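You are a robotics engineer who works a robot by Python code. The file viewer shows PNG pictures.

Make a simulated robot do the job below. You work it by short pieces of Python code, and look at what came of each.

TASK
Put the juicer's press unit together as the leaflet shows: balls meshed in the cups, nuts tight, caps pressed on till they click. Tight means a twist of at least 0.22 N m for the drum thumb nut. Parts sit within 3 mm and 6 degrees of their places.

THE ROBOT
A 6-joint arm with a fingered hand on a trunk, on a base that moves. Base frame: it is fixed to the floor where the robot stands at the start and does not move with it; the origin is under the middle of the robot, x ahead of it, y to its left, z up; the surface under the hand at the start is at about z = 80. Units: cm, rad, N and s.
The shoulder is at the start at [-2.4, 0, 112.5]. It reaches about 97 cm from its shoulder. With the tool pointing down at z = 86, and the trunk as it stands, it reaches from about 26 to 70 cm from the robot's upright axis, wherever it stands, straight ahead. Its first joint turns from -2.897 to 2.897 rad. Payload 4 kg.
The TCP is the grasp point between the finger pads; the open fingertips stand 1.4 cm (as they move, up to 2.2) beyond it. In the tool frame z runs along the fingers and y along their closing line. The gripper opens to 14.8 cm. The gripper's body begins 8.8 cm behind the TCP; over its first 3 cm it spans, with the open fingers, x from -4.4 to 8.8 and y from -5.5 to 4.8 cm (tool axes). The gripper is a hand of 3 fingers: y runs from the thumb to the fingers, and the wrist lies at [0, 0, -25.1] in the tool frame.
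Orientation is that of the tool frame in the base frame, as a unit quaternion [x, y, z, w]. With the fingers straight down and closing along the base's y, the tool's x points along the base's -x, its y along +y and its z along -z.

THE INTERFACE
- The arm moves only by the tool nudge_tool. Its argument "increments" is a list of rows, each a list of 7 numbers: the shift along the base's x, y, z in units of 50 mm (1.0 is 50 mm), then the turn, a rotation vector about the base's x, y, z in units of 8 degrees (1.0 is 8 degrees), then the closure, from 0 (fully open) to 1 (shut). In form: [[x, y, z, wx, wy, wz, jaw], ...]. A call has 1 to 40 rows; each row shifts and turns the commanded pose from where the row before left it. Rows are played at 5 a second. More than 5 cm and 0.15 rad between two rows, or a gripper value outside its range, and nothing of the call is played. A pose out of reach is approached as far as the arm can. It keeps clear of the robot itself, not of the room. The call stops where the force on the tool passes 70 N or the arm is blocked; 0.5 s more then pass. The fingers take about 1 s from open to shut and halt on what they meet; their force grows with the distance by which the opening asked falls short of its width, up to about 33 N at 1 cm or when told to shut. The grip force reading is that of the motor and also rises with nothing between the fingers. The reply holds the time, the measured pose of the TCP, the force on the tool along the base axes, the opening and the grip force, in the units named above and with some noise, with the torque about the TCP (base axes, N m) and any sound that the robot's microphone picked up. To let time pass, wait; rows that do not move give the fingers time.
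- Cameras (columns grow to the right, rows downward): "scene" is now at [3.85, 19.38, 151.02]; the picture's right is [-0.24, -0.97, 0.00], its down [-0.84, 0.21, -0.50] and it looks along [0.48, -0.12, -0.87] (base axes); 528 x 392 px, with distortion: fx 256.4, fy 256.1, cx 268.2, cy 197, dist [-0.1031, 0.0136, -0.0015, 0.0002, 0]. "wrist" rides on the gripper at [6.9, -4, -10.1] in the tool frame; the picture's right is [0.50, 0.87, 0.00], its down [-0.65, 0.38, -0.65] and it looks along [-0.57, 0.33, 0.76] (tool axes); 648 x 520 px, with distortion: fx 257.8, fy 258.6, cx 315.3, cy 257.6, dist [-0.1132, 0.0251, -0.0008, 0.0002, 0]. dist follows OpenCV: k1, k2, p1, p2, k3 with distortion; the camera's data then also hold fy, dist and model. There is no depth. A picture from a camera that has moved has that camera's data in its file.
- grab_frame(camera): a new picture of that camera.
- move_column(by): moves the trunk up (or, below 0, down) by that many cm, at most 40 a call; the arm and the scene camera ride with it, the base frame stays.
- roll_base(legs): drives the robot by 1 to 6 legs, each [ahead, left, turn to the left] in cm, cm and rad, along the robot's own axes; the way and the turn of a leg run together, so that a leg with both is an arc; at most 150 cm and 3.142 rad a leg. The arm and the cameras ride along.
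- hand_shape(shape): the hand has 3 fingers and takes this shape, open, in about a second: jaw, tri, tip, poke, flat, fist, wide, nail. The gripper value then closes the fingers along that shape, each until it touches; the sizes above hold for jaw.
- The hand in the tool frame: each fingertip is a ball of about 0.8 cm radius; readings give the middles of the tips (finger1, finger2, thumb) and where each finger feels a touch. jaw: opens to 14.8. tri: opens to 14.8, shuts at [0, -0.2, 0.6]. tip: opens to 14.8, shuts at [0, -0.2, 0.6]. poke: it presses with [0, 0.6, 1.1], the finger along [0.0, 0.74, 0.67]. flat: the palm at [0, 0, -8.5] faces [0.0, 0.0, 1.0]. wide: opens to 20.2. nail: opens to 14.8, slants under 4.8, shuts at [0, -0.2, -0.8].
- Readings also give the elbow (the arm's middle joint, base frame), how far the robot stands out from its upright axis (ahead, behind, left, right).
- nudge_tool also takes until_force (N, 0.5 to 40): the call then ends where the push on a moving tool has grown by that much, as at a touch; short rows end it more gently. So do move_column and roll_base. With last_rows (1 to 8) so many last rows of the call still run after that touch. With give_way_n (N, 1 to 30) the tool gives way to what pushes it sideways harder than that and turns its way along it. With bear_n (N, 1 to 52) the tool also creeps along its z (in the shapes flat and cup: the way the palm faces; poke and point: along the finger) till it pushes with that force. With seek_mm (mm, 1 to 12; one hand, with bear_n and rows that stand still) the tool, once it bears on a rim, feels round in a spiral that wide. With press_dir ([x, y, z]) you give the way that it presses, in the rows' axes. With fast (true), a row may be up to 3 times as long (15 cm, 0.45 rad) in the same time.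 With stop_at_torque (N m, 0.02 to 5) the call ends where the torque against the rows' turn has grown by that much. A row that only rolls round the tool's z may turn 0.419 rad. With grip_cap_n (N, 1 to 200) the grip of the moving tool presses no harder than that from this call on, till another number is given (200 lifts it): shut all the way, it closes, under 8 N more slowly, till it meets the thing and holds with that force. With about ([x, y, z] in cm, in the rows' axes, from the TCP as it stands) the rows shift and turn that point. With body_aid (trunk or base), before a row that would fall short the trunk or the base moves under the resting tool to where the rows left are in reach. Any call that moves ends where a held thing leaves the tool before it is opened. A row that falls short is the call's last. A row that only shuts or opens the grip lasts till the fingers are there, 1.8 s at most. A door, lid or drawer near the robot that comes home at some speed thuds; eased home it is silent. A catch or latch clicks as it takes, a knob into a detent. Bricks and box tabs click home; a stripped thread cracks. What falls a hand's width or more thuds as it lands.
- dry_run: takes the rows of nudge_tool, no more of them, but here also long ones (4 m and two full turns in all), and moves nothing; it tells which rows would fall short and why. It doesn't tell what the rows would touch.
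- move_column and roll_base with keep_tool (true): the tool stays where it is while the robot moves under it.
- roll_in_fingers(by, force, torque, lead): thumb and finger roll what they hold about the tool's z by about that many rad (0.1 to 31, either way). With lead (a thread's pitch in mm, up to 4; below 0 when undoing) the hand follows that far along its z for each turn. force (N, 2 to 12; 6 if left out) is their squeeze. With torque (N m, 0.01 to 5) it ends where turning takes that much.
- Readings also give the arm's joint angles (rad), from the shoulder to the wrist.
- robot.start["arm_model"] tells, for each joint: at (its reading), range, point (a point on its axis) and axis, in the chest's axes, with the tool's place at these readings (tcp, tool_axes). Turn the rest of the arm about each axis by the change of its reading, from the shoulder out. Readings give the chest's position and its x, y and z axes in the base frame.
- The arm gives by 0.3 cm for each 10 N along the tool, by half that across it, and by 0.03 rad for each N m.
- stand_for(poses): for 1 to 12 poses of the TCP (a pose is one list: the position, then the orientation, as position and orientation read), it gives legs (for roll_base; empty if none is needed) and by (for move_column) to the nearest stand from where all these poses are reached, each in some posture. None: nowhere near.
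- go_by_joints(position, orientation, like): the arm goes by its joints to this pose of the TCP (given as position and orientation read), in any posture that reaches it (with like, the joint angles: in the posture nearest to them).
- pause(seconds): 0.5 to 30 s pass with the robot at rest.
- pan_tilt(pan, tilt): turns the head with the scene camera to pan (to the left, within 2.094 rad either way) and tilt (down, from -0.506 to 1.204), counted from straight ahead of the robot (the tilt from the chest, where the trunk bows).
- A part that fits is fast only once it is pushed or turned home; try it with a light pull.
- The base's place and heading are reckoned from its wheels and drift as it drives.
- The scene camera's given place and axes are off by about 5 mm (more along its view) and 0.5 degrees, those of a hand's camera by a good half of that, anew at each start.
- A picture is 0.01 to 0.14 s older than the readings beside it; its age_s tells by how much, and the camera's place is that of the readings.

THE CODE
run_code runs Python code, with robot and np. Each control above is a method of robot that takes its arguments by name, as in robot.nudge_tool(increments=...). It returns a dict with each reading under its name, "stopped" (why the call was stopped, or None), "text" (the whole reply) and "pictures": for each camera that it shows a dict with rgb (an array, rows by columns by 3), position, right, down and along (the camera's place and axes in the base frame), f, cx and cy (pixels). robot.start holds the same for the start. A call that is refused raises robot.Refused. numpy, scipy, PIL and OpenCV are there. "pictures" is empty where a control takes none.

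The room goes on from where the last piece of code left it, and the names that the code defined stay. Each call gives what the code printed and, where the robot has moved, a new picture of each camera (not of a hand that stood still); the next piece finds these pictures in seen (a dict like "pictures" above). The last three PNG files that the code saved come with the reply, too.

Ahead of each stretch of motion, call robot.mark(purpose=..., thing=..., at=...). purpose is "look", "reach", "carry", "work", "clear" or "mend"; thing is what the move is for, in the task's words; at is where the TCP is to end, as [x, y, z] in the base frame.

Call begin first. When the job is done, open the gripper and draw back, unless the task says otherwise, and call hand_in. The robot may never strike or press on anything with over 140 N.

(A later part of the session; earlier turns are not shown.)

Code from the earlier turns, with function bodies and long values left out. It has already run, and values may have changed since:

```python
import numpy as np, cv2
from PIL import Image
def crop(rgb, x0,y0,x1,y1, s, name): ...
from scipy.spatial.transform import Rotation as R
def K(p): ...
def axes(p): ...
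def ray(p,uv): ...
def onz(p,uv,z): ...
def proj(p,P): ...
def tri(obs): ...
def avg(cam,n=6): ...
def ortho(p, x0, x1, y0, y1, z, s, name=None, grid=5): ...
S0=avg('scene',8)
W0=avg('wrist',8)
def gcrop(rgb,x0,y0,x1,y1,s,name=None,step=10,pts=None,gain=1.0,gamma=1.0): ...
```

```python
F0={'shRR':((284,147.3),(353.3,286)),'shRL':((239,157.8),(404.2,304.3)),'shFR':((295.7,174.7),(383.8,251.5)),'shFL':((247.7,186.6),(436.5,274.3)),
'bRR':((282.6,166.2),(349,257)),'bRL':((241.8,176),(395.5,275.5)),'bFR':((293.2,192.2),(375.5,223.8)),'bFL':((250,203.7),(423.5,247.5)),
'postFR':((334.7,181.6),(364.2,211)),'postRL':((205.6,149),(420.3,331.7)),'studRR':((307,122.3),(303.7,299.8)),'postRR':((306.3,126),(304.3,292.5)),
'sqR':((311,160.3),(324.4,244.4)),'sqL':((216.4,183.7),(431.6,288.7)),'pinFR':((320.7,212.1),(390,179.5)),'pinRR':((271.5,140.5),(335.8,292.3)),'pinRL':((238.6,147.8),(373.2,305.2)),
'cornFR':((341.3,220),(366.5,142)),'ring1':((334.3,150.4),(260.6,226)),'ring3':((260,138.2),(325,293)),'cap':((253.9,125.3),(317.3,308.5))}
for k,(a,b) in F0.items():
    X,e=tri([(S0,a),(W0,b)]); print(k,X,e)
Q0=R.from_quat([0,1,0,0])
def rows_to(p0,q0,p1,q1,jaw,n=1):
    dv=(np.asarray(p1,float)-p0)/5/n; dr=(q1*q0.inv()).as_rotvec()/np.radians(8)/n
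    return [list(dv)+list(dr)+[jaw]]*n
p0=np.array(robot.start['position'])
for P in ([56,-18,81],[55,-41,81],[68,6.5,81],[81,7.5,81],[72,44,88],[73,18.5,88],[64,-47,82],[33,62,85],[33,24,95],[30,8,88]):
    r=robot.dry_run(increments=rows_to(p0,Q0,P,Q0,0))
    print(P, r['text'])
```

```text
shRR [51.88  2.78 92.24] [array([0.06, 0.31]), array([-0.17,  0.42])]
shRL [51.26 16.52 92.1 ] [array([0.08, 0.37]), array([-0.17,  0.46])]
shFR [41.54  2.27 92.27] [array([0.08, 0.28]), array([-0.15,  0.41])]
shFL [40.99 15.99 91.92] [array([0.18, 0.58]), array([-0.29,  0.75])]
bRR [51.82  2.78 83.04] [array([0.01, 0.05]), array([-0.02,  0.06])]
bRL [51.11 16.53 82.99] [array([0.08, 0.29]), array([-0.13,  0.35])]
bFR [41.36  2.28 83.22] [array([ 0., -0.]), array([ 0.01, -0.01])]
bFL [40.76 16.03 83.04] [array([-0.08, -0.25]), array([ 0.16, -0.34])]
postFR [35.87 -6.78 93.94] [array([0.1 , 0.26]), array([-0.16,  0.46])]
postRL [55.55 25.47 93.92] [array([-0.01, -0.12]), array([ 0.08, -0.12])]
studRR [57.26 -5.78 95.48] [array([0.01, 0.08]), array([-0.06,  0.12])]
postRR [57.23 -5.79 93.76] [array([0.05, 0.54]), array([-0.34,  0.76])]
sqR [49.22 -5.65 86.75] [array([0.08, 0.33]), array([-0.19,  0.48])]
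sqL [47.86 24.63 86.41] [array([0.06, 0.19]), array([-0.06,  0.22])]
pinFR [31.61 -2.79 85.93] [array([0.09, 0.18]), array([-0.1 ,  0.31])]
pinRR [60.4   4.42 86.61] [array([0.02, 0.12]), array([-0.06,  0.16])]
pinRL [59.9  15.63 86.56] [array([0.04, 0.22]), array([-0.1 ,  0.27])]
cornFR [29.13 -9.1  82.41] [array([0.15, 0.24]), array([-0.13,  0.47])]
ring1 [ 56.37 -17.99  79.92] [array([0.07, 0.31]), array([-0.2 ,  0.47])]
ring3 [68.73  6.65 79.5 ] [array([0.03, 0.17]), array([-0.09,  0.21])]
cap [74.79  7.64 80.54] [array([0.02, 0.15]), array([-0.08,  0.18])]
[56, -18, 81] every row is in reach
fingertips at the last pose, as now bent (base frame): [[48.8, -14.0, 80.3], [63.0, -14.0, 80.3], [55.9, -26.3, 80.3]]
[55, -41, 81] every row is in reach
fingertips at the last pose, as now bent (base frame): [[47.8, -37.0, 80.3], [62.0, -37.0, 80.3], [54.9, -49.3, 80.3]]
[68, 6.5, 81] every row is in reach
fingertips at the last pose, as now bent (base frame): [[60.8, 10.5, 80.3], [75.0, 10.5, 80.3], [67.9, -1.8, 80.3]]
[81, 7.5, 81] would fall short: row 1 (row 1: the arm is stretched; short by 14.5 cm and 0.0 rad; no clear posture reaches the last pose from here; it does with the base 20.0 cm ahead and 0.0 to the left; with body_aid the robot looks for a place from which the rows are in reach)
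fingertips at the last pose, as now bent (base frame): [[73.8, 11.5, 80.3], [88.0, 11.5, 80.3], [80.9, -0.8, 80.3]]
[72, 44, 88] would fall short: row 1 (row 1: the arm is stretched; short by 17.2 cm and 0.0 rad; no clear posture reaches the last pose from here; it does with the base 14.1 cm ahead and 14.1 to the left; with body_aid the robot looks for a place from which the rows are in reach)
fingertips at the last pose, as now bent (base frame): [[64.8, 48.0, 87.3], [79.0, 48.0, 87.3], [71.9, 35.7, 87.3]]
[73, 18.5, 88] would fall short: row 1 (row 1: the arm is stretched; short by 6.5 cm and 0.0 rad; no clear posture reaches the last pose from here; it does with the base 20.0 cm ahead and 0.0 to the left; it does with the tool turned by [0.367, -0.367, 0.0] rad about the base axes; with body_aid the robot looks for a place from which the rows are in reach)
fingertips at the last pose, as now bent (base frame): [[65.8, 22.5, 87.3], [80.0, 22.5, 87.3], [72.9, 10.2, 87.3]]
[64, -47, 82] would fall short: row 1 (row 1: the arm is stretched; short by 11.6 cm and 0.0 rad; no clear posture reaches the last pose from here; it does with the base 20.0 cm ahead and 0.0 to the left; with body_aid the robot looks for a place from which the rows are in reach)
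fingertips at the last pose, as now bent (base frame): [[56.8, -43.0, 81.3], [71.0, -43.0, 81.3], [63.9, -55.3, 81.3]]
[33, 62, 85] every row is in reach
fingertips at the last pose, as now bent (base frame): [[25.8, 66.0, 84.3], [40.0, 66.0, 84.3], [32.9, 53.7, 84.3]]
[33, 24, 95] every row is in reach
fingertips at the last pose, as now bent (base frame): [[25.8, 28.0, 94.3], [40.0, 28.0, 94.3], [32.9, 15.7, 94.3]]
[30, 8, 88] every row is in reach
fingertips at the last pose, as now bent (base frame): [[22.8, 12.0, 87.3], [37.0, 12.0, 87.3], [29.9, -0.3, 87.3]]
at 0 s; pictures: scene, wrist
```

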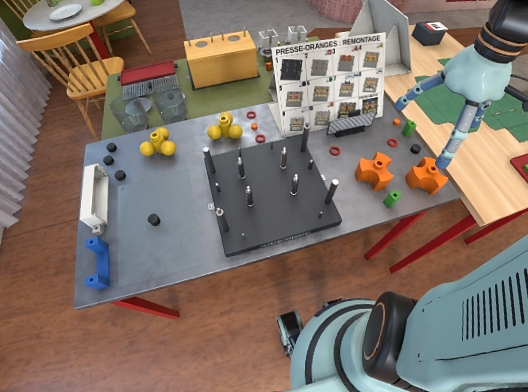

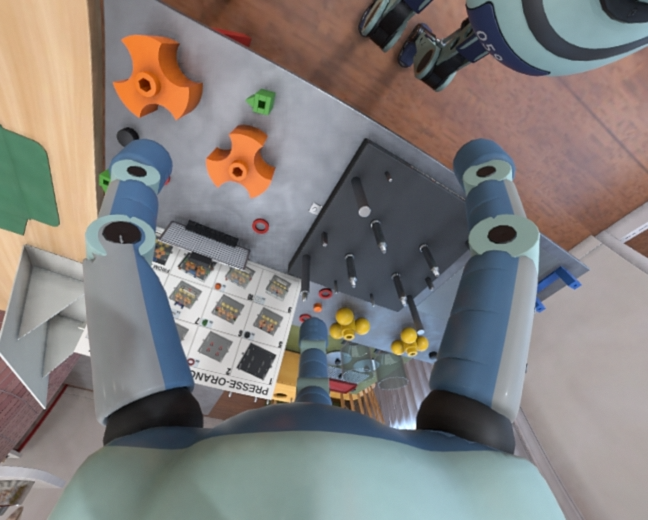

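```python
ortho(S0,-15,35,-60,75,79,8,'a.png')
ortho(S0,-35,60,-80,85,0,6,'b.png',grid=10)
print(onz(S0,(178,316),0),onz(S0,(367,257),0),onz(S0,(392,271),0))
for z in (60,70,80,90,100,110): print(z, onz(S0,[(410,283),(440,262),(470,243),(500,228),(527,214),(380,292),(395,295)],z)[:,:2].round(0).tolist())
```

```text
[25.87 65.3   0.  ] [ 32.41 -49.64   0.  ] [ 20.34 -61.07   0.  ]
60 [[8.0, -34.0], [12.0, -49.0], [15.0, -66.0], [17.0, -83.0], [19.0, -102.0], [8.0, -22.0], [6.0, -26.0]]
70 [[8.0, -28.0], [11.0, -41.0], [14.0, -56.0], [15.0, -72.0], [17.0, -88.0], [8.0, -17.0], [6.0, -21.0]]
80 [[7.0, -22.0], [10.0, -34.0], [13.0, -47.0], [14.0, -61.0], [15.0, -75.0], [7.0, -13.0], [5.0, -16.0]]
90 [[7.0, -16.0], [9.0, -26.0], [11.0, -38.0], [13.0, -49.0], [14.0, -62.0], [7.0, -8.0], [5.0, -11.0]]
100 [[6.0, -10.0], [8.0, -19.0], [10.0, -28.0], [11.0, -38.0], [12.0, -48.0], [6.0, -4.0], [5.0, -6.0]]
110 [[6.0, -5.0], [7.0, -11.0], [9.0, -19.0], [10.0, -27.0], [11.0, -35.0], [6.0, 1.0], [5.0, -1.0]]
at 0 s; pictures: a.png, b.png
```

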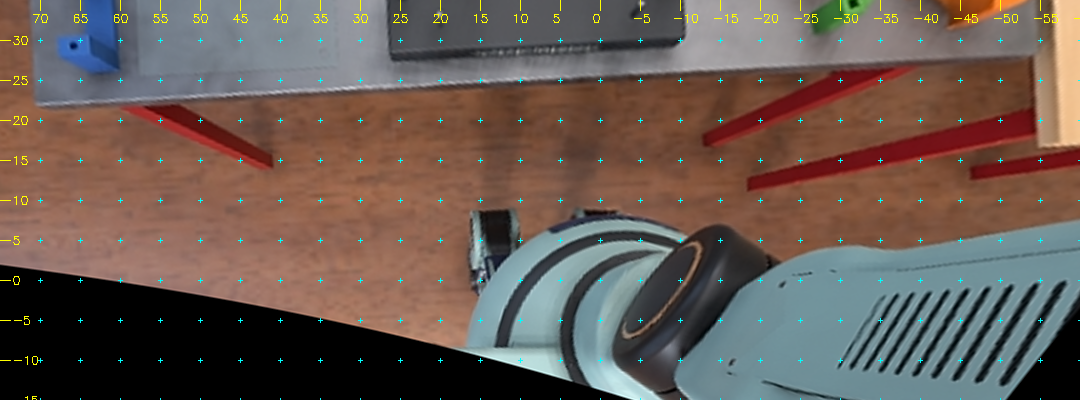

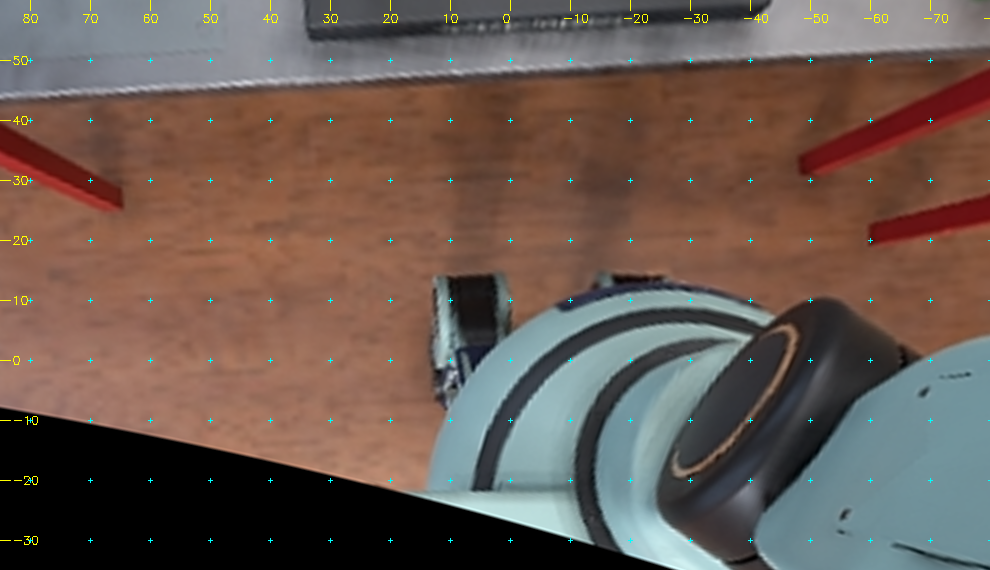

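```python
from scipy.spatial.transform import Slerp
from scipy.interpolate import CubicSpline, PchipInterpolator
class St: pass
st=St(); st.r=robot.start; st.jaw=0.0
def pos(): return np.array(st.r['position'],float)
def rot(): return R.from_quat(st.r['orientation'])
def Qy(phi,tilt=0):
    # phi: horizontal look direction of the wrist camera (deg); tilt: fingers lean toward phi (deg)
    q=R.from_euler('z',phi-30,degrees=True)*Q0
    ax=np.array([-np.sin(np.radians(phi)),np.cos(np.radians(phi)),0])
    return R.from_rotvec(-np.radians(tilt)*ax)*q
def yaw_of(q=None):
    q=rot() if q is None else q
    y=q.apply([0,1,0]); return (np.degrees(np.arctan2(y[1],y[0]))-90+30+180)%360-180
def show(r=None):
    r=r or st.r
    q=R.from_quat(r['orientation'])
    print('t',r['time_s'],'p',r['position'],'phi %.1f'%yaw_of(q),'zaxis',np.round(np.degrees(q.apply([0,0,1])[:2]),2),'F',r['contact_force'],'T',r['wrist_torque'],'w',r['grip_width'],'gf',r['grip_force'],'stopped:',r['stopped'])
    known=('time_s','position','orientation','contact_force','wrist_torque','grip_width','grip_force','shape','fingertips:','joint angles','elbow','trunk travel','robot x','stands out','chest','head pan')
    for l in r['text'].split('\n'):
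        if not l.startswith(known): print('   |',l)
CAMP=Q0.inv().apply(W0['position']-pos()); CAMA=Q0.inv().apply(axes(W0))
print(CAMP,CAMA)
def campred(P,q):
    p={k:W0[k] for k in ('f','fy','cx','cy','dist')}
    p['position']=np.asarray(P)+q.apply(CAMP); a=q.apply(CAMA); p['right'],p['down'],p['along']=a
    return p
def plan(wps,v=20.,w=0.6,rnd=3.0,p0=None,q0=None,j0=None):
    # wps: list of (pos, rot or None, jaw or None); rounded corners, eased ends
    P=[pos() if p0 is None else np.array(p0,float)]; Q=[rot() if q0 is None else q0]; J=[st.jaw if j0 is None else j0]
    for wp in wps:
        wp=list(wp)+[None]*(3-len(wp))
        P.append(np.array(wp[0],float)); Q.append(Q[-1] if wp[1] is None else wp[1]); J.append(J[-1] if wp[2] is None else wp[2])
    P=np.array(P); J=np.array(J)
    RV=[np.zeros(3)]
    seg=[max(np.linalg.norm(P[i+1]-P[i]),(Q[i+1]*Q[i].inv()).magnitude()*v/w,1e-3) for i in range(len(P)-1)]
    s=np.r_[0,np.cumsum(seg)]; L=s[-1]
    sl=Slerp(s,R.concatenate(Q))
    def at(u):
        u=np.clip(u,0,L); return np.c_[[np.interp(u,s,P[:,k]) for k in range(3)]].T
    T=L/v; acc=min(0.5,max(0.2,T)); T+=acc
    n=max(1,int(np.ceil(T/0.2))); t=np.arange(1,n+1)/n*T; vv=L/(T-acc); 
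    if T<2*acc: acc=T/2; vv=L/(T-acc)
    u=np.where(t<acc,0.5*vv/acc*t*t,np.where(t>T-acc,L-0.5*vv/acc*(T-t)**2,vv*(t-acc/2))); u[-1]=L; u=np.clip(u,0,L)
    out=[]
    for x in u:
        h=min(rnd,x,L-x)
        out.append(at(np.linspace(x-h,x+h,21)).mean(0))
    qs=sl(u); js=np.interp(u,s,J)
    rows=[]; pp=P[0]; qq=Q[0]
    for i in range(n):
        rows.append([float(a) for a in list((out[i]-pp)/5)+list((qs[i]*qq.inv()).as_rotvec()/np.radians(8))+[np.clip(js[i],0,1)]])
        pp=out[i]; qq=qs[i]
    return rows
def nudge(rows,quiet=False,**kw):
    r=robot.nudge_tool(increments=rows,**kw); st.r=r; st.jaw=rows[-1][6]
    if not quiet or r['stopped']: show()
    return r
def go(wps,v=20.,w=0.6,rnd=3.0,quiet=False,**kw):
    rows=plan(wps,v,w,rnd)
    assert len(rows)<=40,len(rows)
    return nudge(rows,quiet,**kw)
# leaflet frame
LB=np.array([66.74,-1.44,80]); LU=np.array([1.73,-42.67,0]); LV=np.array([82.37,-0.91,105.74])-LB
LN=np.cross(LU,LV); LN/=np.linalg.norm(LN); print(LN)
pan=np.array([LB+LU*(i+.5)/4+LV*(0.03+0.87*(j+.5)/3) for j in (2,1,0) for i in range(4)])
ims=[]
for P,q in (([66,-27,103],Qy(-5,25)),([65,-27,103],Qy(-5,35))):
    c=campred(P,q); im=W0['rgb'].copy()
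    for k,uv in enumerate(proj(c,pan)): cv2.putText(im,str(k+1),(int(uv[0])-8,int(uv[1])+5),0,0.7,(255,0,255),2)
    ims.append(im); tips=np.array(P)+q.apply(st.r['fingertips']); print(c['position'],np.linalg.norm(pan-c['position'],axis=1),(tips-LB)@LN)
    print(robot.dry_run(increments=rows_to(pos(),rot(),P,q,0))['text'])
Image.fromarray(np.hstack(ims)).save('a.png')
```

```text
[ 6.75 -4.15 -9.84] [[ 0.5   0.87 -0.  ]
 [-0.66  0.38 -0.65]
 [-0.57  0.33  0.76]]
[-0.85 -0.03  0.52]
[ 54.69 -26.23 108.57] [32.51 27.72 26.6  29.57 32.33 27.5  26.35 29.34 34.45 29.94 28.88 31.62] [14.43  8.47 16.03]
every row is in reach
fingertips at the last pose, as now bent (base frame): [[63.1, -19.7, 100.6], [73.6, -27.7, 105.8], [61.8, -33.8, 100.6]]
[ 52.89 -26.16 106.52] [33.33 28.72 27.69 30.61 32.44 27.67 26.59 29.61 33.85 29.31 28.28 31.13] [14.61 10.51 16.21]
every row is in reach
fingertips at the last pose, as now bent (base frame): [[62.5, -19.7, 100.0], [71.9, -27.7, 107.1], [61.3, -33.9, 100.0]]
at 0 s; pictures: scene, wrist, a.png
```

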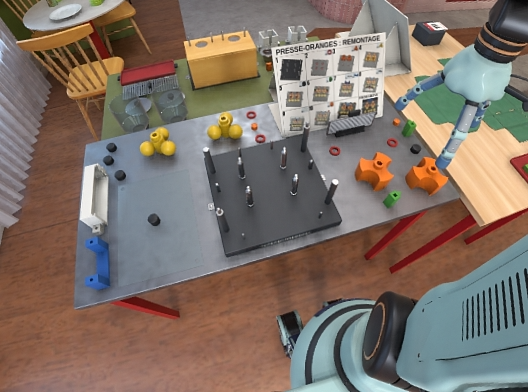

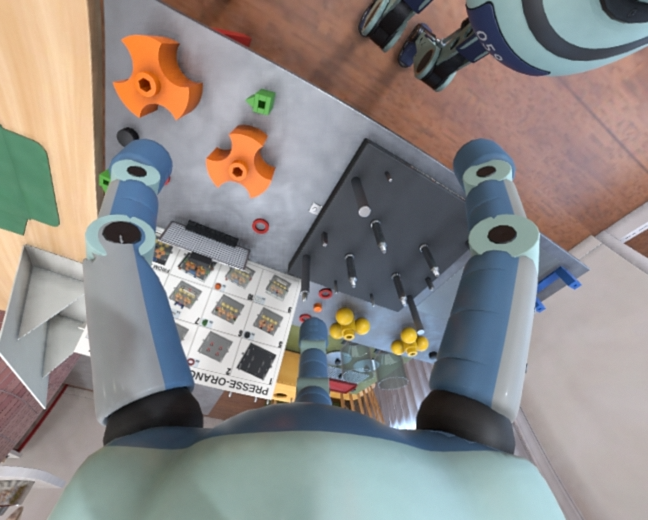

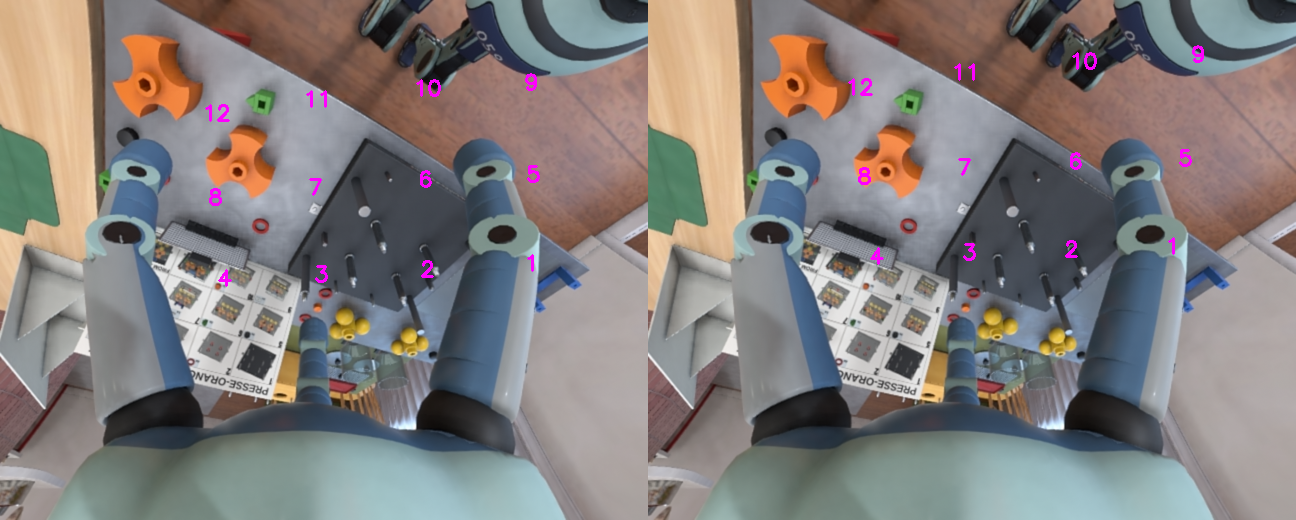

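```python
P=[70,-29,101.5]; q=Qy(-5,30)
tips=np.array(P)+q.apply(st.r['fingertips']); print((tips-LB)@LN)
print(robot.dry_run(increments=plan([(P,q)]))['text'])
robot.mark(purpose='look',thing='leaflet',at=P)
go([(P,q)])
def snap(n=6,cam='wrist'):
    p=avg(cam,n); p['tcp']=pos(); p['q']=rot(); p['tips']=np.array(st.r['fingertips']); p['base']=np.array(st.r['robot x, y, heading']); return p
W1=snap(16)
print(rot().inv().apply(W1['position']-pos()), rot().inv().apply(axes(W1)))
def rectify(p,O,U,V,u0,u1,v0,v1,w,h,name=None):
    us=np.linspace(u0,u1,w); vs=np.linspace(v1,v0,h)
    Uu,Vv=np.meshgrid(us,vs)
    P=O+Uu[...,None]*U+Vv[...,None]*V
    uv=proj(p,P.reshape(-1,3)).reshape(h,w,2).astype(np.float32)
    im=cv2.remap(p['rgb'],uv[...,0],uv[...,1],cv2.INTER_LANCZOS4)
    if name: Image.fromarray(im).save(name)
    return im
rectify(W1,LB,LU,LV,-0.02,1.02,-0.02,1.02,1500,1060,'a.png')
```

```text
[ 9.98  4.92 11.57]
every row is in reach
fingertips at the last pose, as now bent (base frame): [[67.3, -21.7, 98.8], [77.3, -29.7, 105.0], [66.0, -35.8, 98.8]]
t 3.2 p [69.88, -28.84, 101.26] phi -1.6 zaxis [28.46 -2.57] F [-0.8, 0.7, 0.2] T [-0.01, -0.01, -0.04] w 14.79 gf 0.0 stopped: None
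   | joints allow a turn about the tool's z of: [4.538, -1.396]
[ 6.78 -3.94 -9.94] [[ 0.5   0.87  0.  ]
 [-0.65  0.38 -0.65]
 [-0.57  0.33  0.76]]
at 3 s; pictures: scene, wrist, a.png
```

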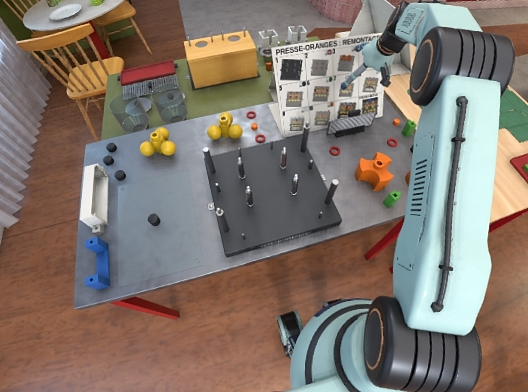

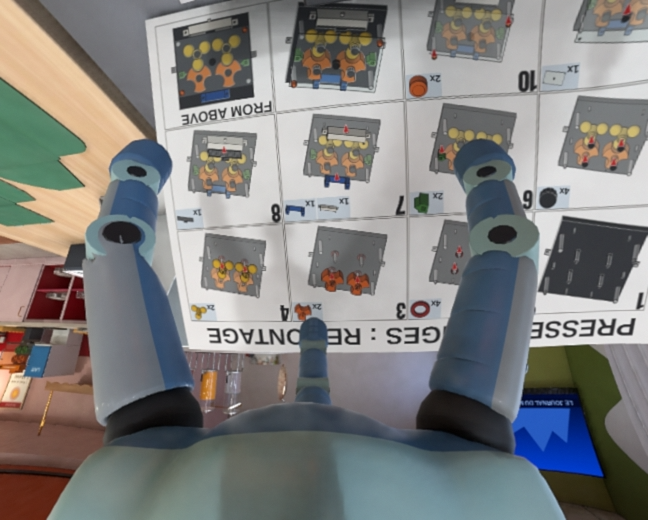

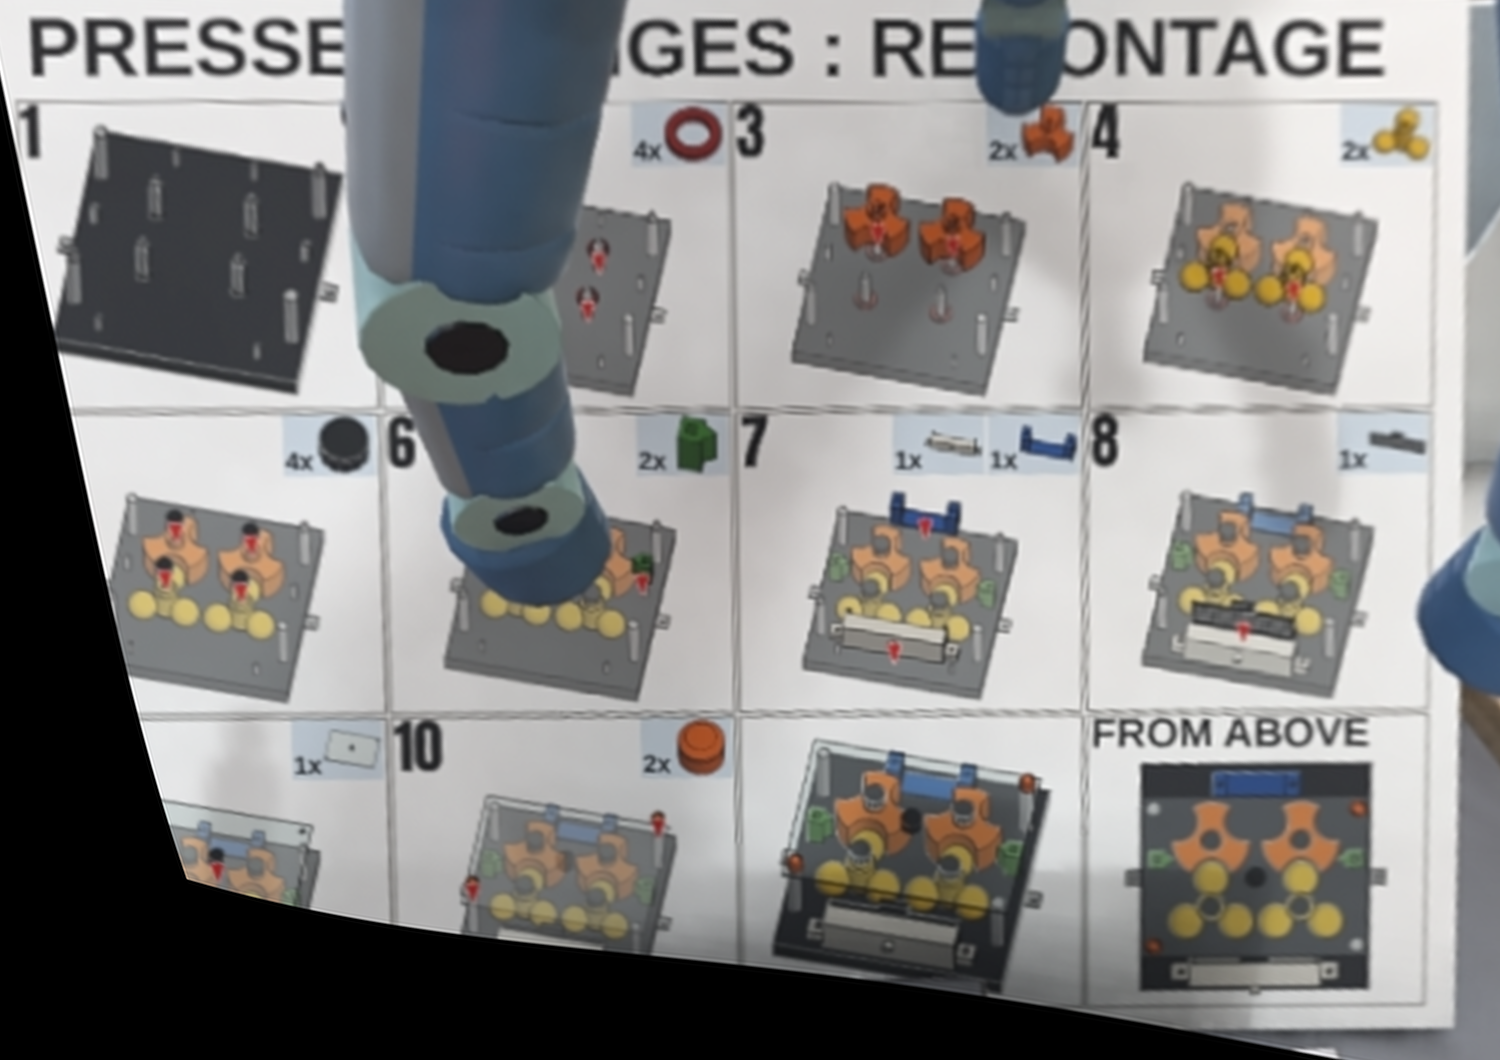

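```python
rectify(W1,LB,LU,LV,0.49,1.0,0.0,0.33,1500,690,'a.png')
rectify(W1,LB,LU,LV,0.49,1.0,0.31,0.62,1500,650,'b.png')
for i in range(4):
    r=robot.grab_frame(camera='wrist'); print(r['text'][:200].replace('\n',' | '), r['pictures']['wrist']['position'])
print(st.r['text'])
```

```text
taken [ 58.17 -27.83 105.97]
taken [ 58.17 -27.83 105.97]
taken [ 58.17 -27.83 105.97]
taken [ 58.17 -27.83 105.97]
time_s: 3.2
position: [69.88, -28.84, 101.26]
orientation: [0.29, 0.921, 0.055, 0.252]
contact_force: [-0.8, 0.7, 0.2]
wrist_torque: [-0.01, -0.01, -0.04]
grip_width: 14.79
grip_force: 0.0
shape: jaw
fingertips: [[7.09, 4.08, 0.61], [-7.05, 4.04, 0.64], [-0.02, -8.24, 0.56]]
joint angles: [0.447, 0.815, 0.0, 1.0, 0.335, 0.733, -1.587]
elbow: [27.34, -13.12, 131.72]
joints allow a turn about the tool's z of: [4.538, -1.396]
trunk travel left (down, up): [-27.5, 4.2]
robot x, y, heading: [0.14, 0.1, 0.003]
stands out: [78.5, 27.8, 34.7, 36.9]
chest position: [-5.5, -0.03, 112.98]
chest axes: [[0.9912, 0.0, -0.1321], [0.0, 1.0, 0.0], [0.1321, 0.0, 0.9912]]
head pan, tilt: [-0.239, 1.051]
at 3 s; pictures: a.png, b.png
```

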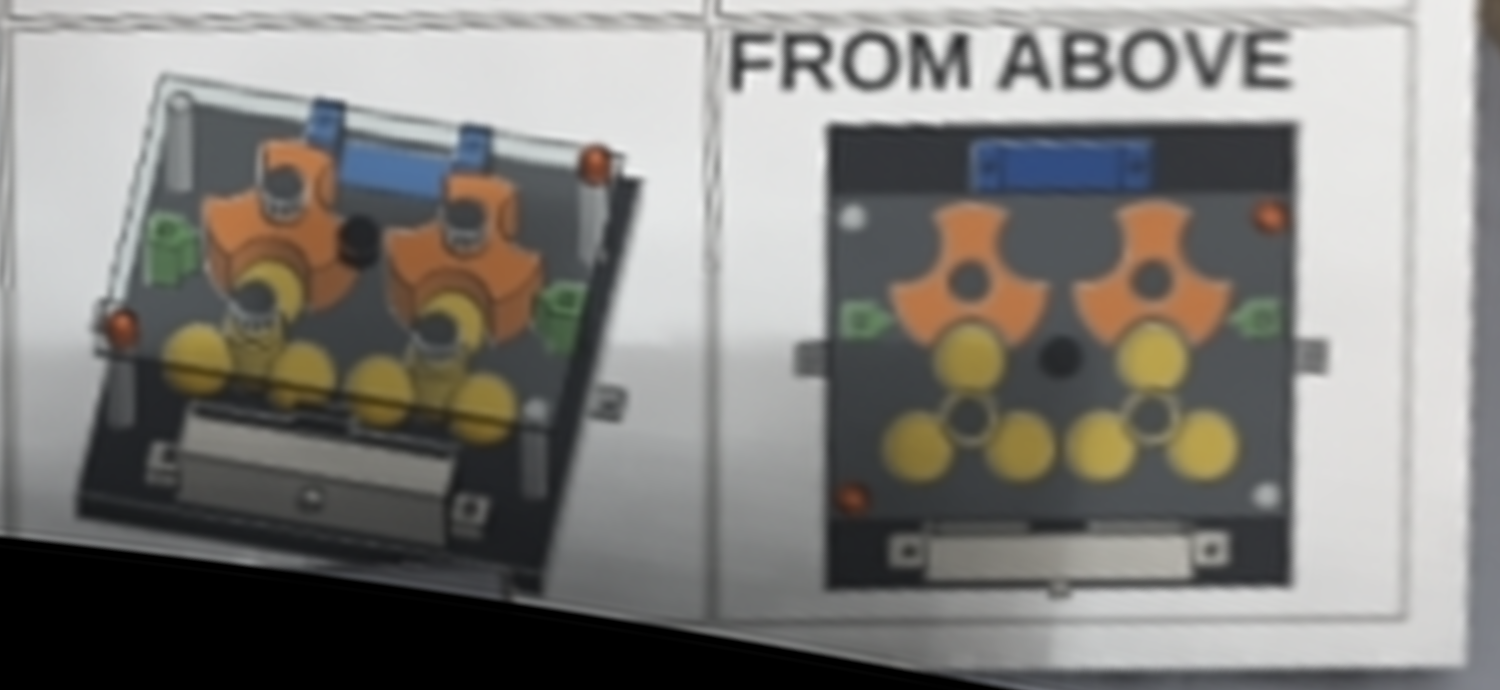

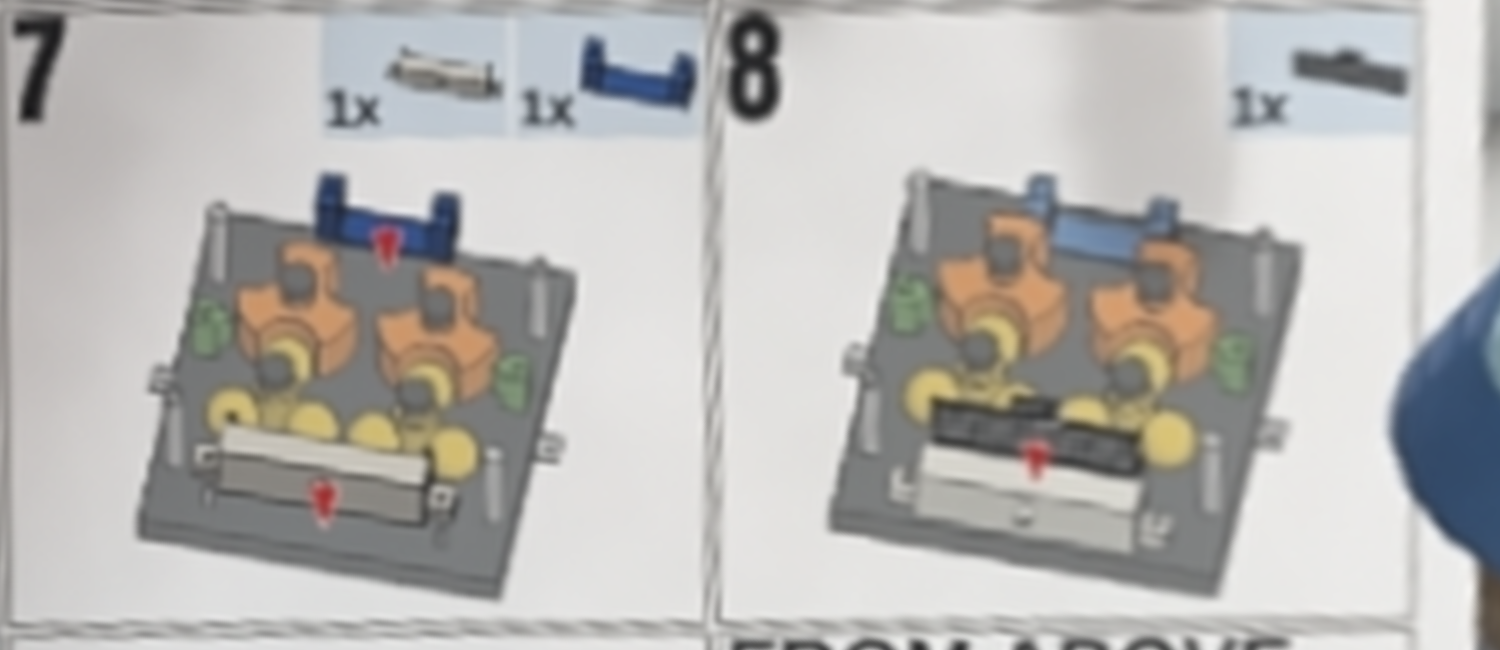

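```python
LOG=[]
def nudge(rows,quiet=False,**kw):
    r=robot.nudge_tool(increments=rows,**kw); st.r=r; st.jaw=rows[-1][6]
    LOG.append(dict(rows=np.array(rows),r={k:v for k,v in r.items() if k!='pictures'},cam={k:v for k,v in r['pictures'].get('wrist',{}).items() if k!='rgb'}))
    if not quiet or r['stopped']: show()
    return r
def shape(s):
    st.r=robot.hand_shape(shape=s); st.jaw=0.; show()
def camtcp(c):
    A=axes(c); M=A.T@np.linalg.inv(CAMA).T
    q=R.from_matrix(M); return np.array(c['position'])-q.apply([6.9,-4,-10.1]),q
print(camtcp(W0)[0],camtcp(W1)[0],camtcp(W1)[0]-camtcp(W0)[0])
robot.mark(purpose='reach',thing='red ring 1',at=[56.3,-18,81.5])
shape('nail')
P=[56.3,-18,94]; q=Qy(60)
rows=plan([(P,q,0.5)]); print(robot.dry_run(increments=rows)['text'])
nudge(rows)
W2=snap(8); print(camtcp(W2)[0], st.r['fingertips'])
```

```text
[ 28.85 -19.47 118.35] [ 70.08 -28.88 101.21] [ 41.23  -9.41 -17.14]
t 4.2 p [69.89, -28.84, 101.29] phi -1.6 zaxis [28.52 -2.71] F [-0.4, 0.0, 0.1] T [0.02, 0.01, 0.01] w 14.79 gf 0.1 stopped: None
every row is in reach
fingertips at the last pose, as now bent (base frame): [[48.1, -18.2, 93.5], [60.4, -11.1, 93.5], [60.4, -25.3, 93.4]]
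t 7.2 p [56.37, -18.21, 94.13] phi 59.9 zaxis [-0.09  0.33] F [-1.1, -0.2, -0.1] T [-0.01, -0.01, -0.04] w 7.18 gf 0.2 stopped: None
   | joints allow a turn about the tool's z of: [5.411, -0.524]
[ 56.59 -18.19  94.  ] [[3.78, 2.21, 0.55], [-3.74, 2.17, 0.62], [0.09, -4.37, 0.56]]
at 7 s; pictures: scene, wrist
```

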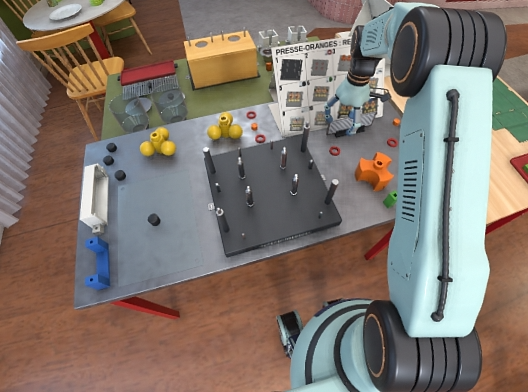

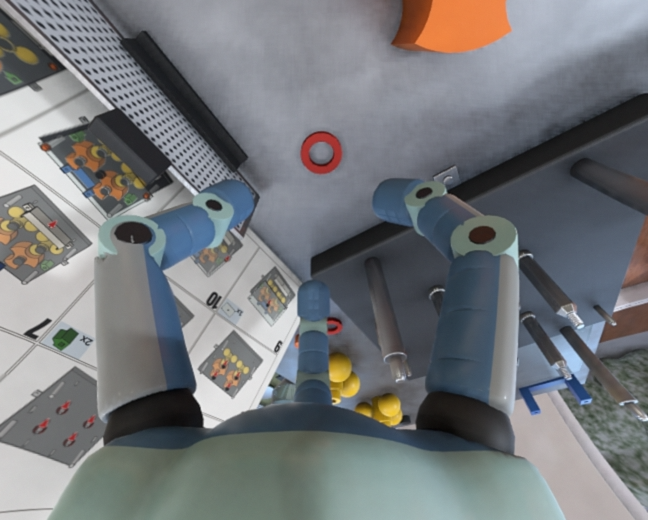

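```python
gcrop(W2['rgb'],290,120,355,185,14,'a.png')
gcrop(W2['rgb'],490,230,648,430,7,'b.png',gamma=0.7)
gcrop(W2['rgb'],340,245,460,395,8,'c.png',gamma=0.7)
print(onz(W2,(321.5,152.5),80.3))
```

```text
[ 56.05 -17.93  80.3 ]
at 7 s; pictures: a.png, b.png, c.png
```

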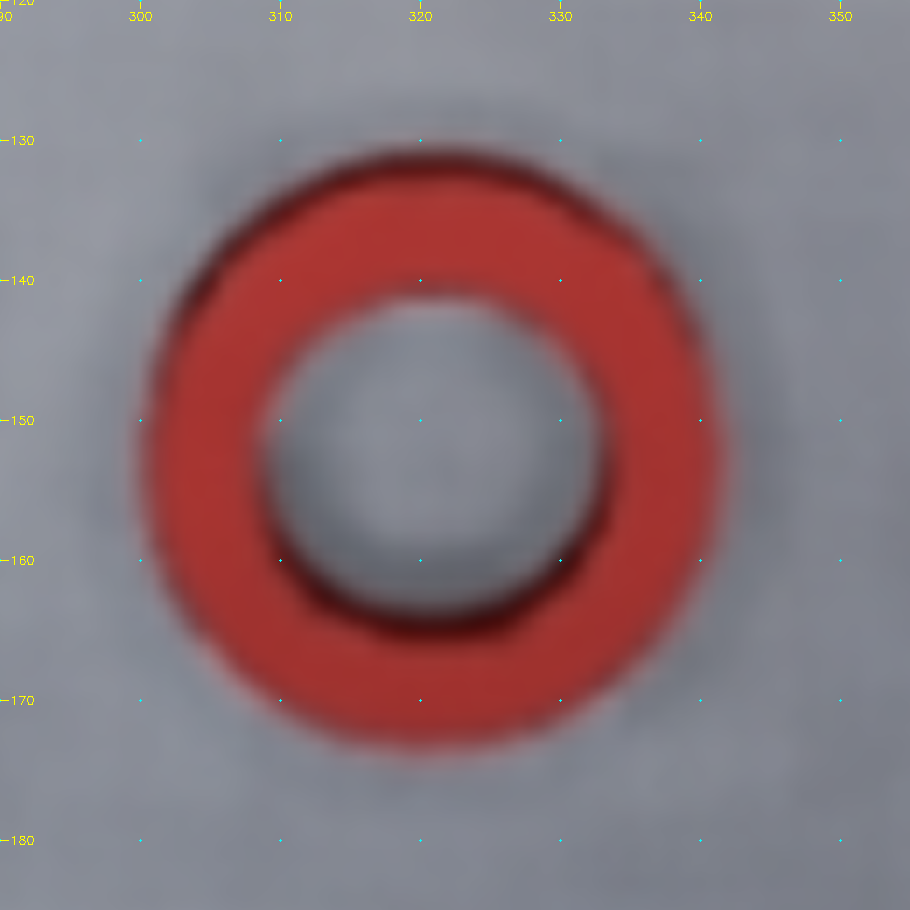

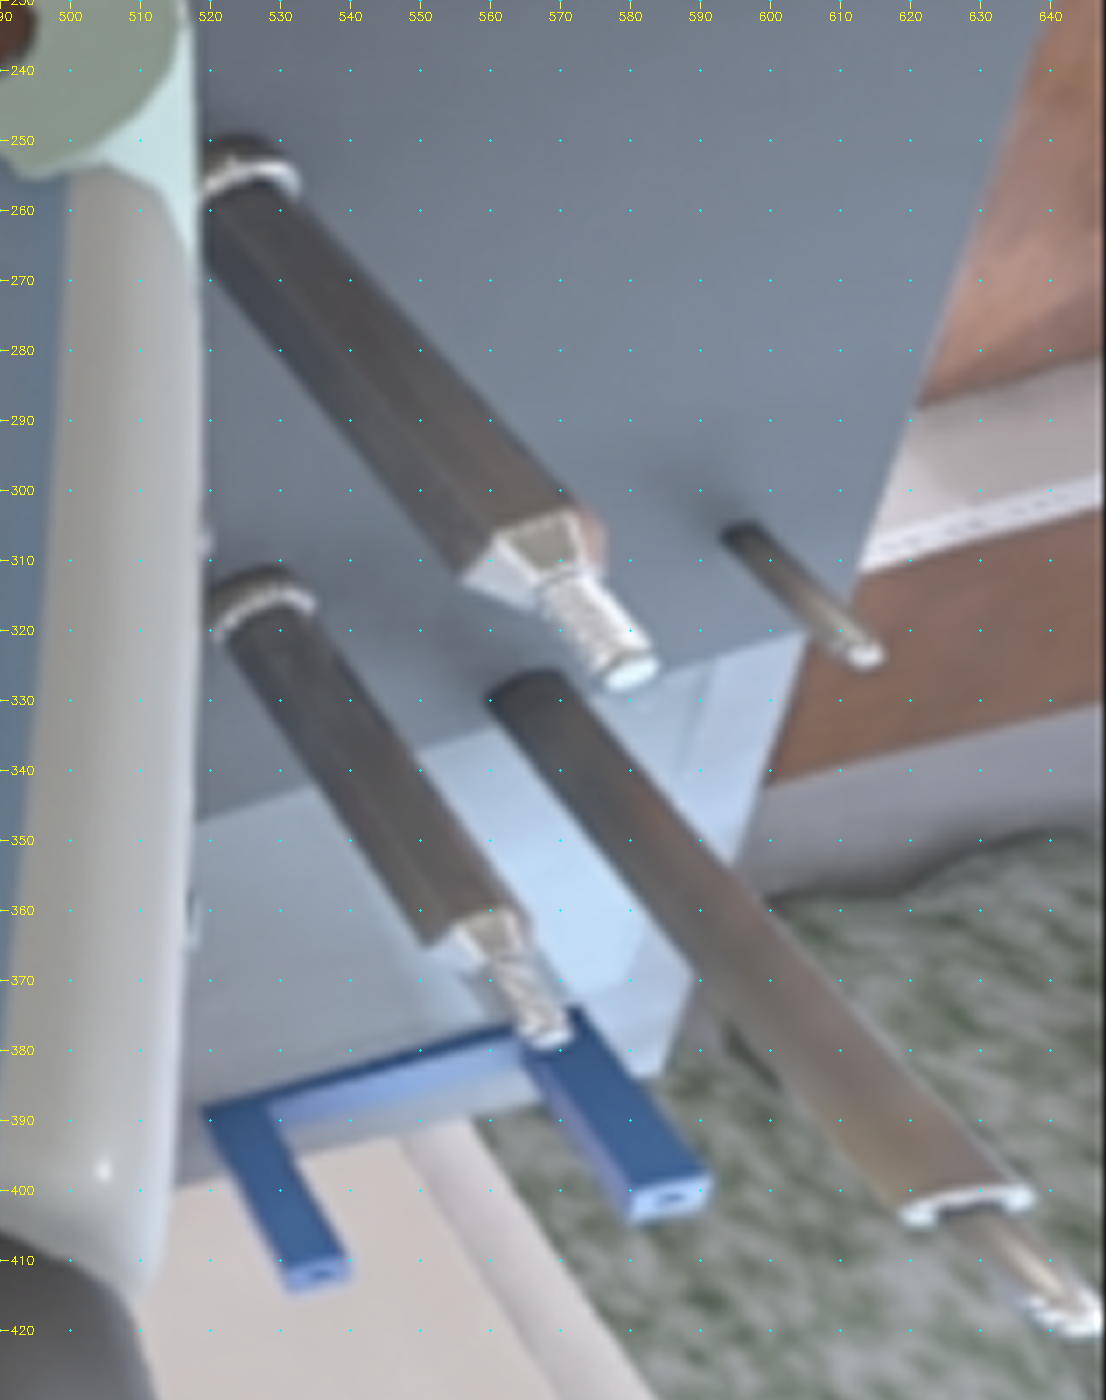

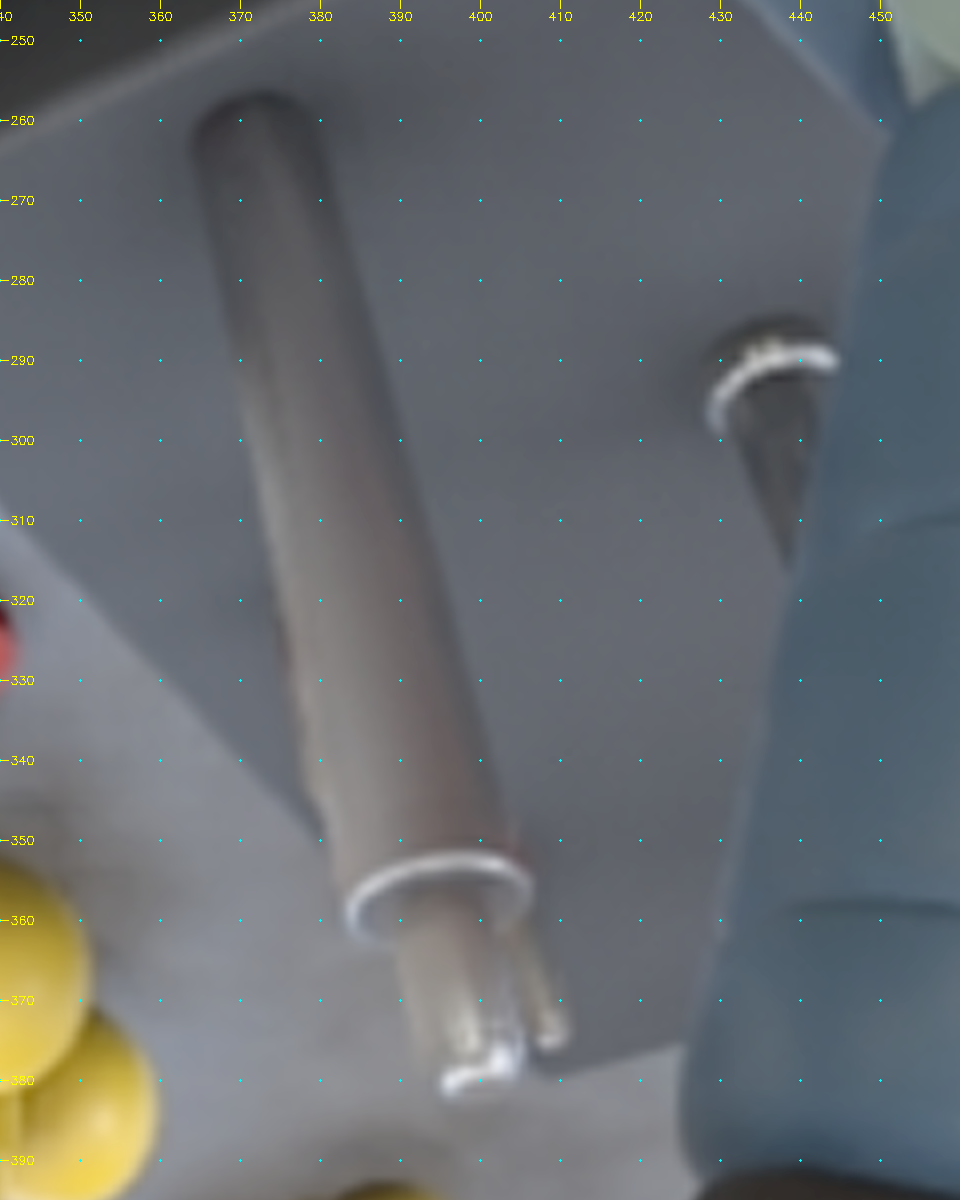

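```python
from scipy.optimize import least_squares
from scipy.ndimage import map_coordinates, gaussian_filter
def chan(p,kind):
    a=p['rgb'].astype(float)
    if callable(kind): return kind(a)[...,None]
    if kind=='rgb': return a
    if kind=='gray': return a.mean(2,keepdims=True)
    if kind=='red': return (a[...,0]-0.5*(a[...,1]+a[...,2]))[...,None]
    if kind=='G': return a[...,1:2]
    if kind=='B': return a[...,2:3]
def edge_find(I,uv,n,rng,minc=4.,sign=None):
    ts=np.arange(-rng-1,rng+1.01,0.25)
    X=uv[:,None,0]+n[:,None,0]*ts; Y=uv[:,None,1]+n[:,None,1]*ts
    pr=np.stack([map_coordinates(I[...,c],[Y,X],order=3,mode='nearest') for c in range(I.shape[2])],-1)
    d=(pr[:,4:]-pr[:,:-4]); tt=ts[2:-2]
    g=np.linalg.norm(d,axis=2) if sign is None else np.maximum(d.sum(2)*np.reshape(sign,(-1,1)),0)
    k=np.argmax(g*np.exp(-0.5*(tt/(1.5*rng))**2),1); i=np.arange(len(k))
    for _ in range(3):
        k=np.clip(k,1,len(tt)-2); k=k+(g[i,k+1]>g[i,k])*1-((g[i,k-1]>g[i,k])&(g[i,k+1]<=g[i,k]))*1
    ok=(k>0)&(k<len(tt)-1); k=np.clip(k,1,len(tt)-2)
    a,b,c=g[i,k-1],g[i,k],g[i,k+1]; off=np.clip(0.5*(a-c)/np.minimum(a-2*b+c,-1e-6),-1,1)
    ok&=(b>minc)&(uv[:,0]>2)&(uv[:,0]<I.shape[1]-3)&(uv[:,1]>2)&(uv[:,1]<I.shape[0]-3)
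    return tt[k]+off*0.25,ok,b
def efit(x0,model,pics,kind='rgb',rngs=(4,2.5,1.5,1.5),prior=None,minc=4.,mask=None,verbose=True):
    # model(x,cam)->(P,T,valid[,sign]); edges searched along image normals
    x=np.array(x0,float); Is=[chan(p,kind) for p in pics]; x00=x.copy()
    for rng in rngs:
        D=[]
        for p,I in zip(pics,Is):
            m=model(x,p); P,T,v=m[:3]
            uv=proj(p,P); t=proj(p,P+1e-3*T)-uv; t/=np.linalg.norm(t,axis=1,keepdims=True)+1e-12
            n=np.c_[t[:,1],-t[:,0]]
            o,ok,g=edge_find(I,uv,n,rng,minc,m[3] if len(m)>3 else None); ok&=v
            if mask is not None: ok&=mask(p,uv)
            D.append((p,uv+n*o[:,None],n,ok))
        def res(x):
            r=[((proj(p,model(x,p)[0])-e)*n).sum(1)[ok] for p,e,n,ok in D]
            if prior is not None: r.append((x-x00)/np.array(prior)*0.3)
            return np.concatenate(r)
        s=least_squares(res,x,loss='cauchy',f_scale=0.4,x_scale=1.0); x=s.x
    r=s.fun[:sum(d[3].sum() for d in D)]
    if verbose: print('fit',np.round(x,3).tolist(),'n',len(r),'med|r| %.2f'%np.median(np.abs(r)),'inl %.2f'%np.mean(np.abs(r)<0.6))
    efit.D=D
    return x
def circ(c,r,n=48,U=(1,0,0),V=(0,1,0)):
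    a=np.arange(n)*2*np.pi/n; U=np.array(U,float); V=np.array(V,float)
    N=np.cos(a)[:,None]*U+np.sin(a)[:,None]*V
    return np.asarray(c)+r*N, -np.sin(a)[:,None]*U+np.cos(a)[:,None]*V, N
def facing(p,P,N): 
    d=np.asarray(p['position'])-P; return (d*N).sum(1)/np.linalg.norm(d,axis=1)
def cat(L): return tuple(np.concatenate(z) for z in zip(*L))
def ringmodel(c,ro,ri,h,p,U=(1,0,0),V=(0,1,0)):
    Z=np.cross(U,V); c=np.asarray(c,float); L=[]
    P,T,N=circ(c+h*Z,ro,48,U,V); L.append((P,T,facing(p,P,N)<0))
    P,T,N=circ(c,ro,48,U,V); L.append((P,T,facing(p,P,N)>0))
    P,T,N=circ(c+h*Z,ri,36,U,V); L.append((P,T,facing(p,P,N)>0))
    P,T,N=circ(c,ri,36,U,V); L.append((P,T,facing(p,P,N)<0))
    return cat(L)
def overlay(p,model,x,name=None,s=None,pad=12,gamma=1.0):
    P,T,v=model(x,p)[:3]; uv=proj(p,P[v])
    x0,y0=np.maximum(np.floor(uv.min(0)-pad),0); x1,y1=np.minimum(np.ceil(uv.max(0)+pad),p['rgb'].shape[1::-1])
    s=s or min(14,900/max(x1-x0,y1-y0))
    return gcrop(p['rgb'],x0,y0,x1,y1,s,name,pts=uv,gamma=gamma,step=10 if s>4 else 20)
def side(ims,name):
    h=max(i.shape[0] for i in ims); Image.fromarray(np.hstack([np.pad(i,((0,h-i.shape[0]),(0,4),(0,0))) for i in ims])).save(name)
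m=lambda x,p: ringmodel([x[0],x[1],80],x[2],x[3],x[4],p)
for p in (W2,W0,S0):
    x=efit([56.1,-17.9,1.85,1.1,0.6],m,[p],'G',rngs=(2,1.5,1.5))
x=efit([56.1,-17.9,1.85,1.1,0.6],m,[W2],'G'); overlay(W2,m,x,'a.png')
```

```text
fit [56.136, -17.908, 1.901, 1.116, 0.461] n 84 med|r| 0.10 inl 1.00
fit [55.964, -18.139, 1.893, 1.052, 0.446] n 84 med|r| 0.05 inl 1.00
fit [56.223, -17.798, 2.005, 1.02, 0.073] n 67 med|r| 0.10 inl 0.96
fit [56.136, -17.908, 1.901, 1.116, 0.461] n 84 med|r| 0.10 inl 1.00
at 7 s; pictures: a.png
```

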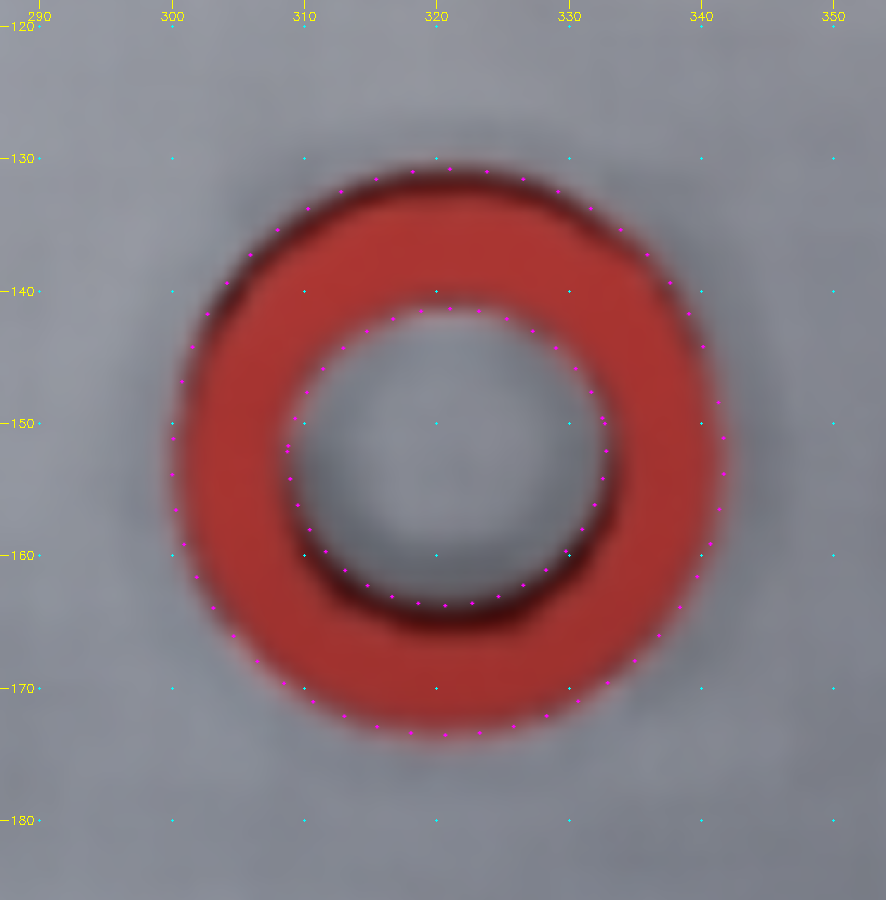

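```python
def cw(w): return float(np.clip((14.79-w)/15.2,0,1))
go([([56.0,-17.92,82.6],Qy(60),cw(5.0))],v=14)
W3=snap(4); print(camtcp(W3)[0]-pos(), st.r['fingertips'])
m1=lambda x,p: ringmodel([x[0],x[1],x[2]],1.9,1.12,0.5,p)
x=efit([56.1,-17.9,80],m1,[W3],'G',rngs=(8,4,2,1.5)); overlay(W3,m1,x,'a.png')
```

```text
t 9.0 p [55.88, -17.89, 82.52] phi 59.8 zaxis [ 0.09 -0.33] F [0.2, 0.3, -0.5] T [0.01, 0.02, -0.02] w 5.34 gf 0.1 stopped: None
   | joints allow a turn about the tool's z of: [5.411, -0.524]
[ 0.06  0.05 -0.08] [[2.63, 1.49, -0.59], [-2.55, 1.47, -0.61], [0.06, -3.31, -0.34]]
fit [56.046, -17.893, 79.995] n 84 med|r| 0.27 inl 0.90
at 9 s; pictures: scene, wrist, a.png
```

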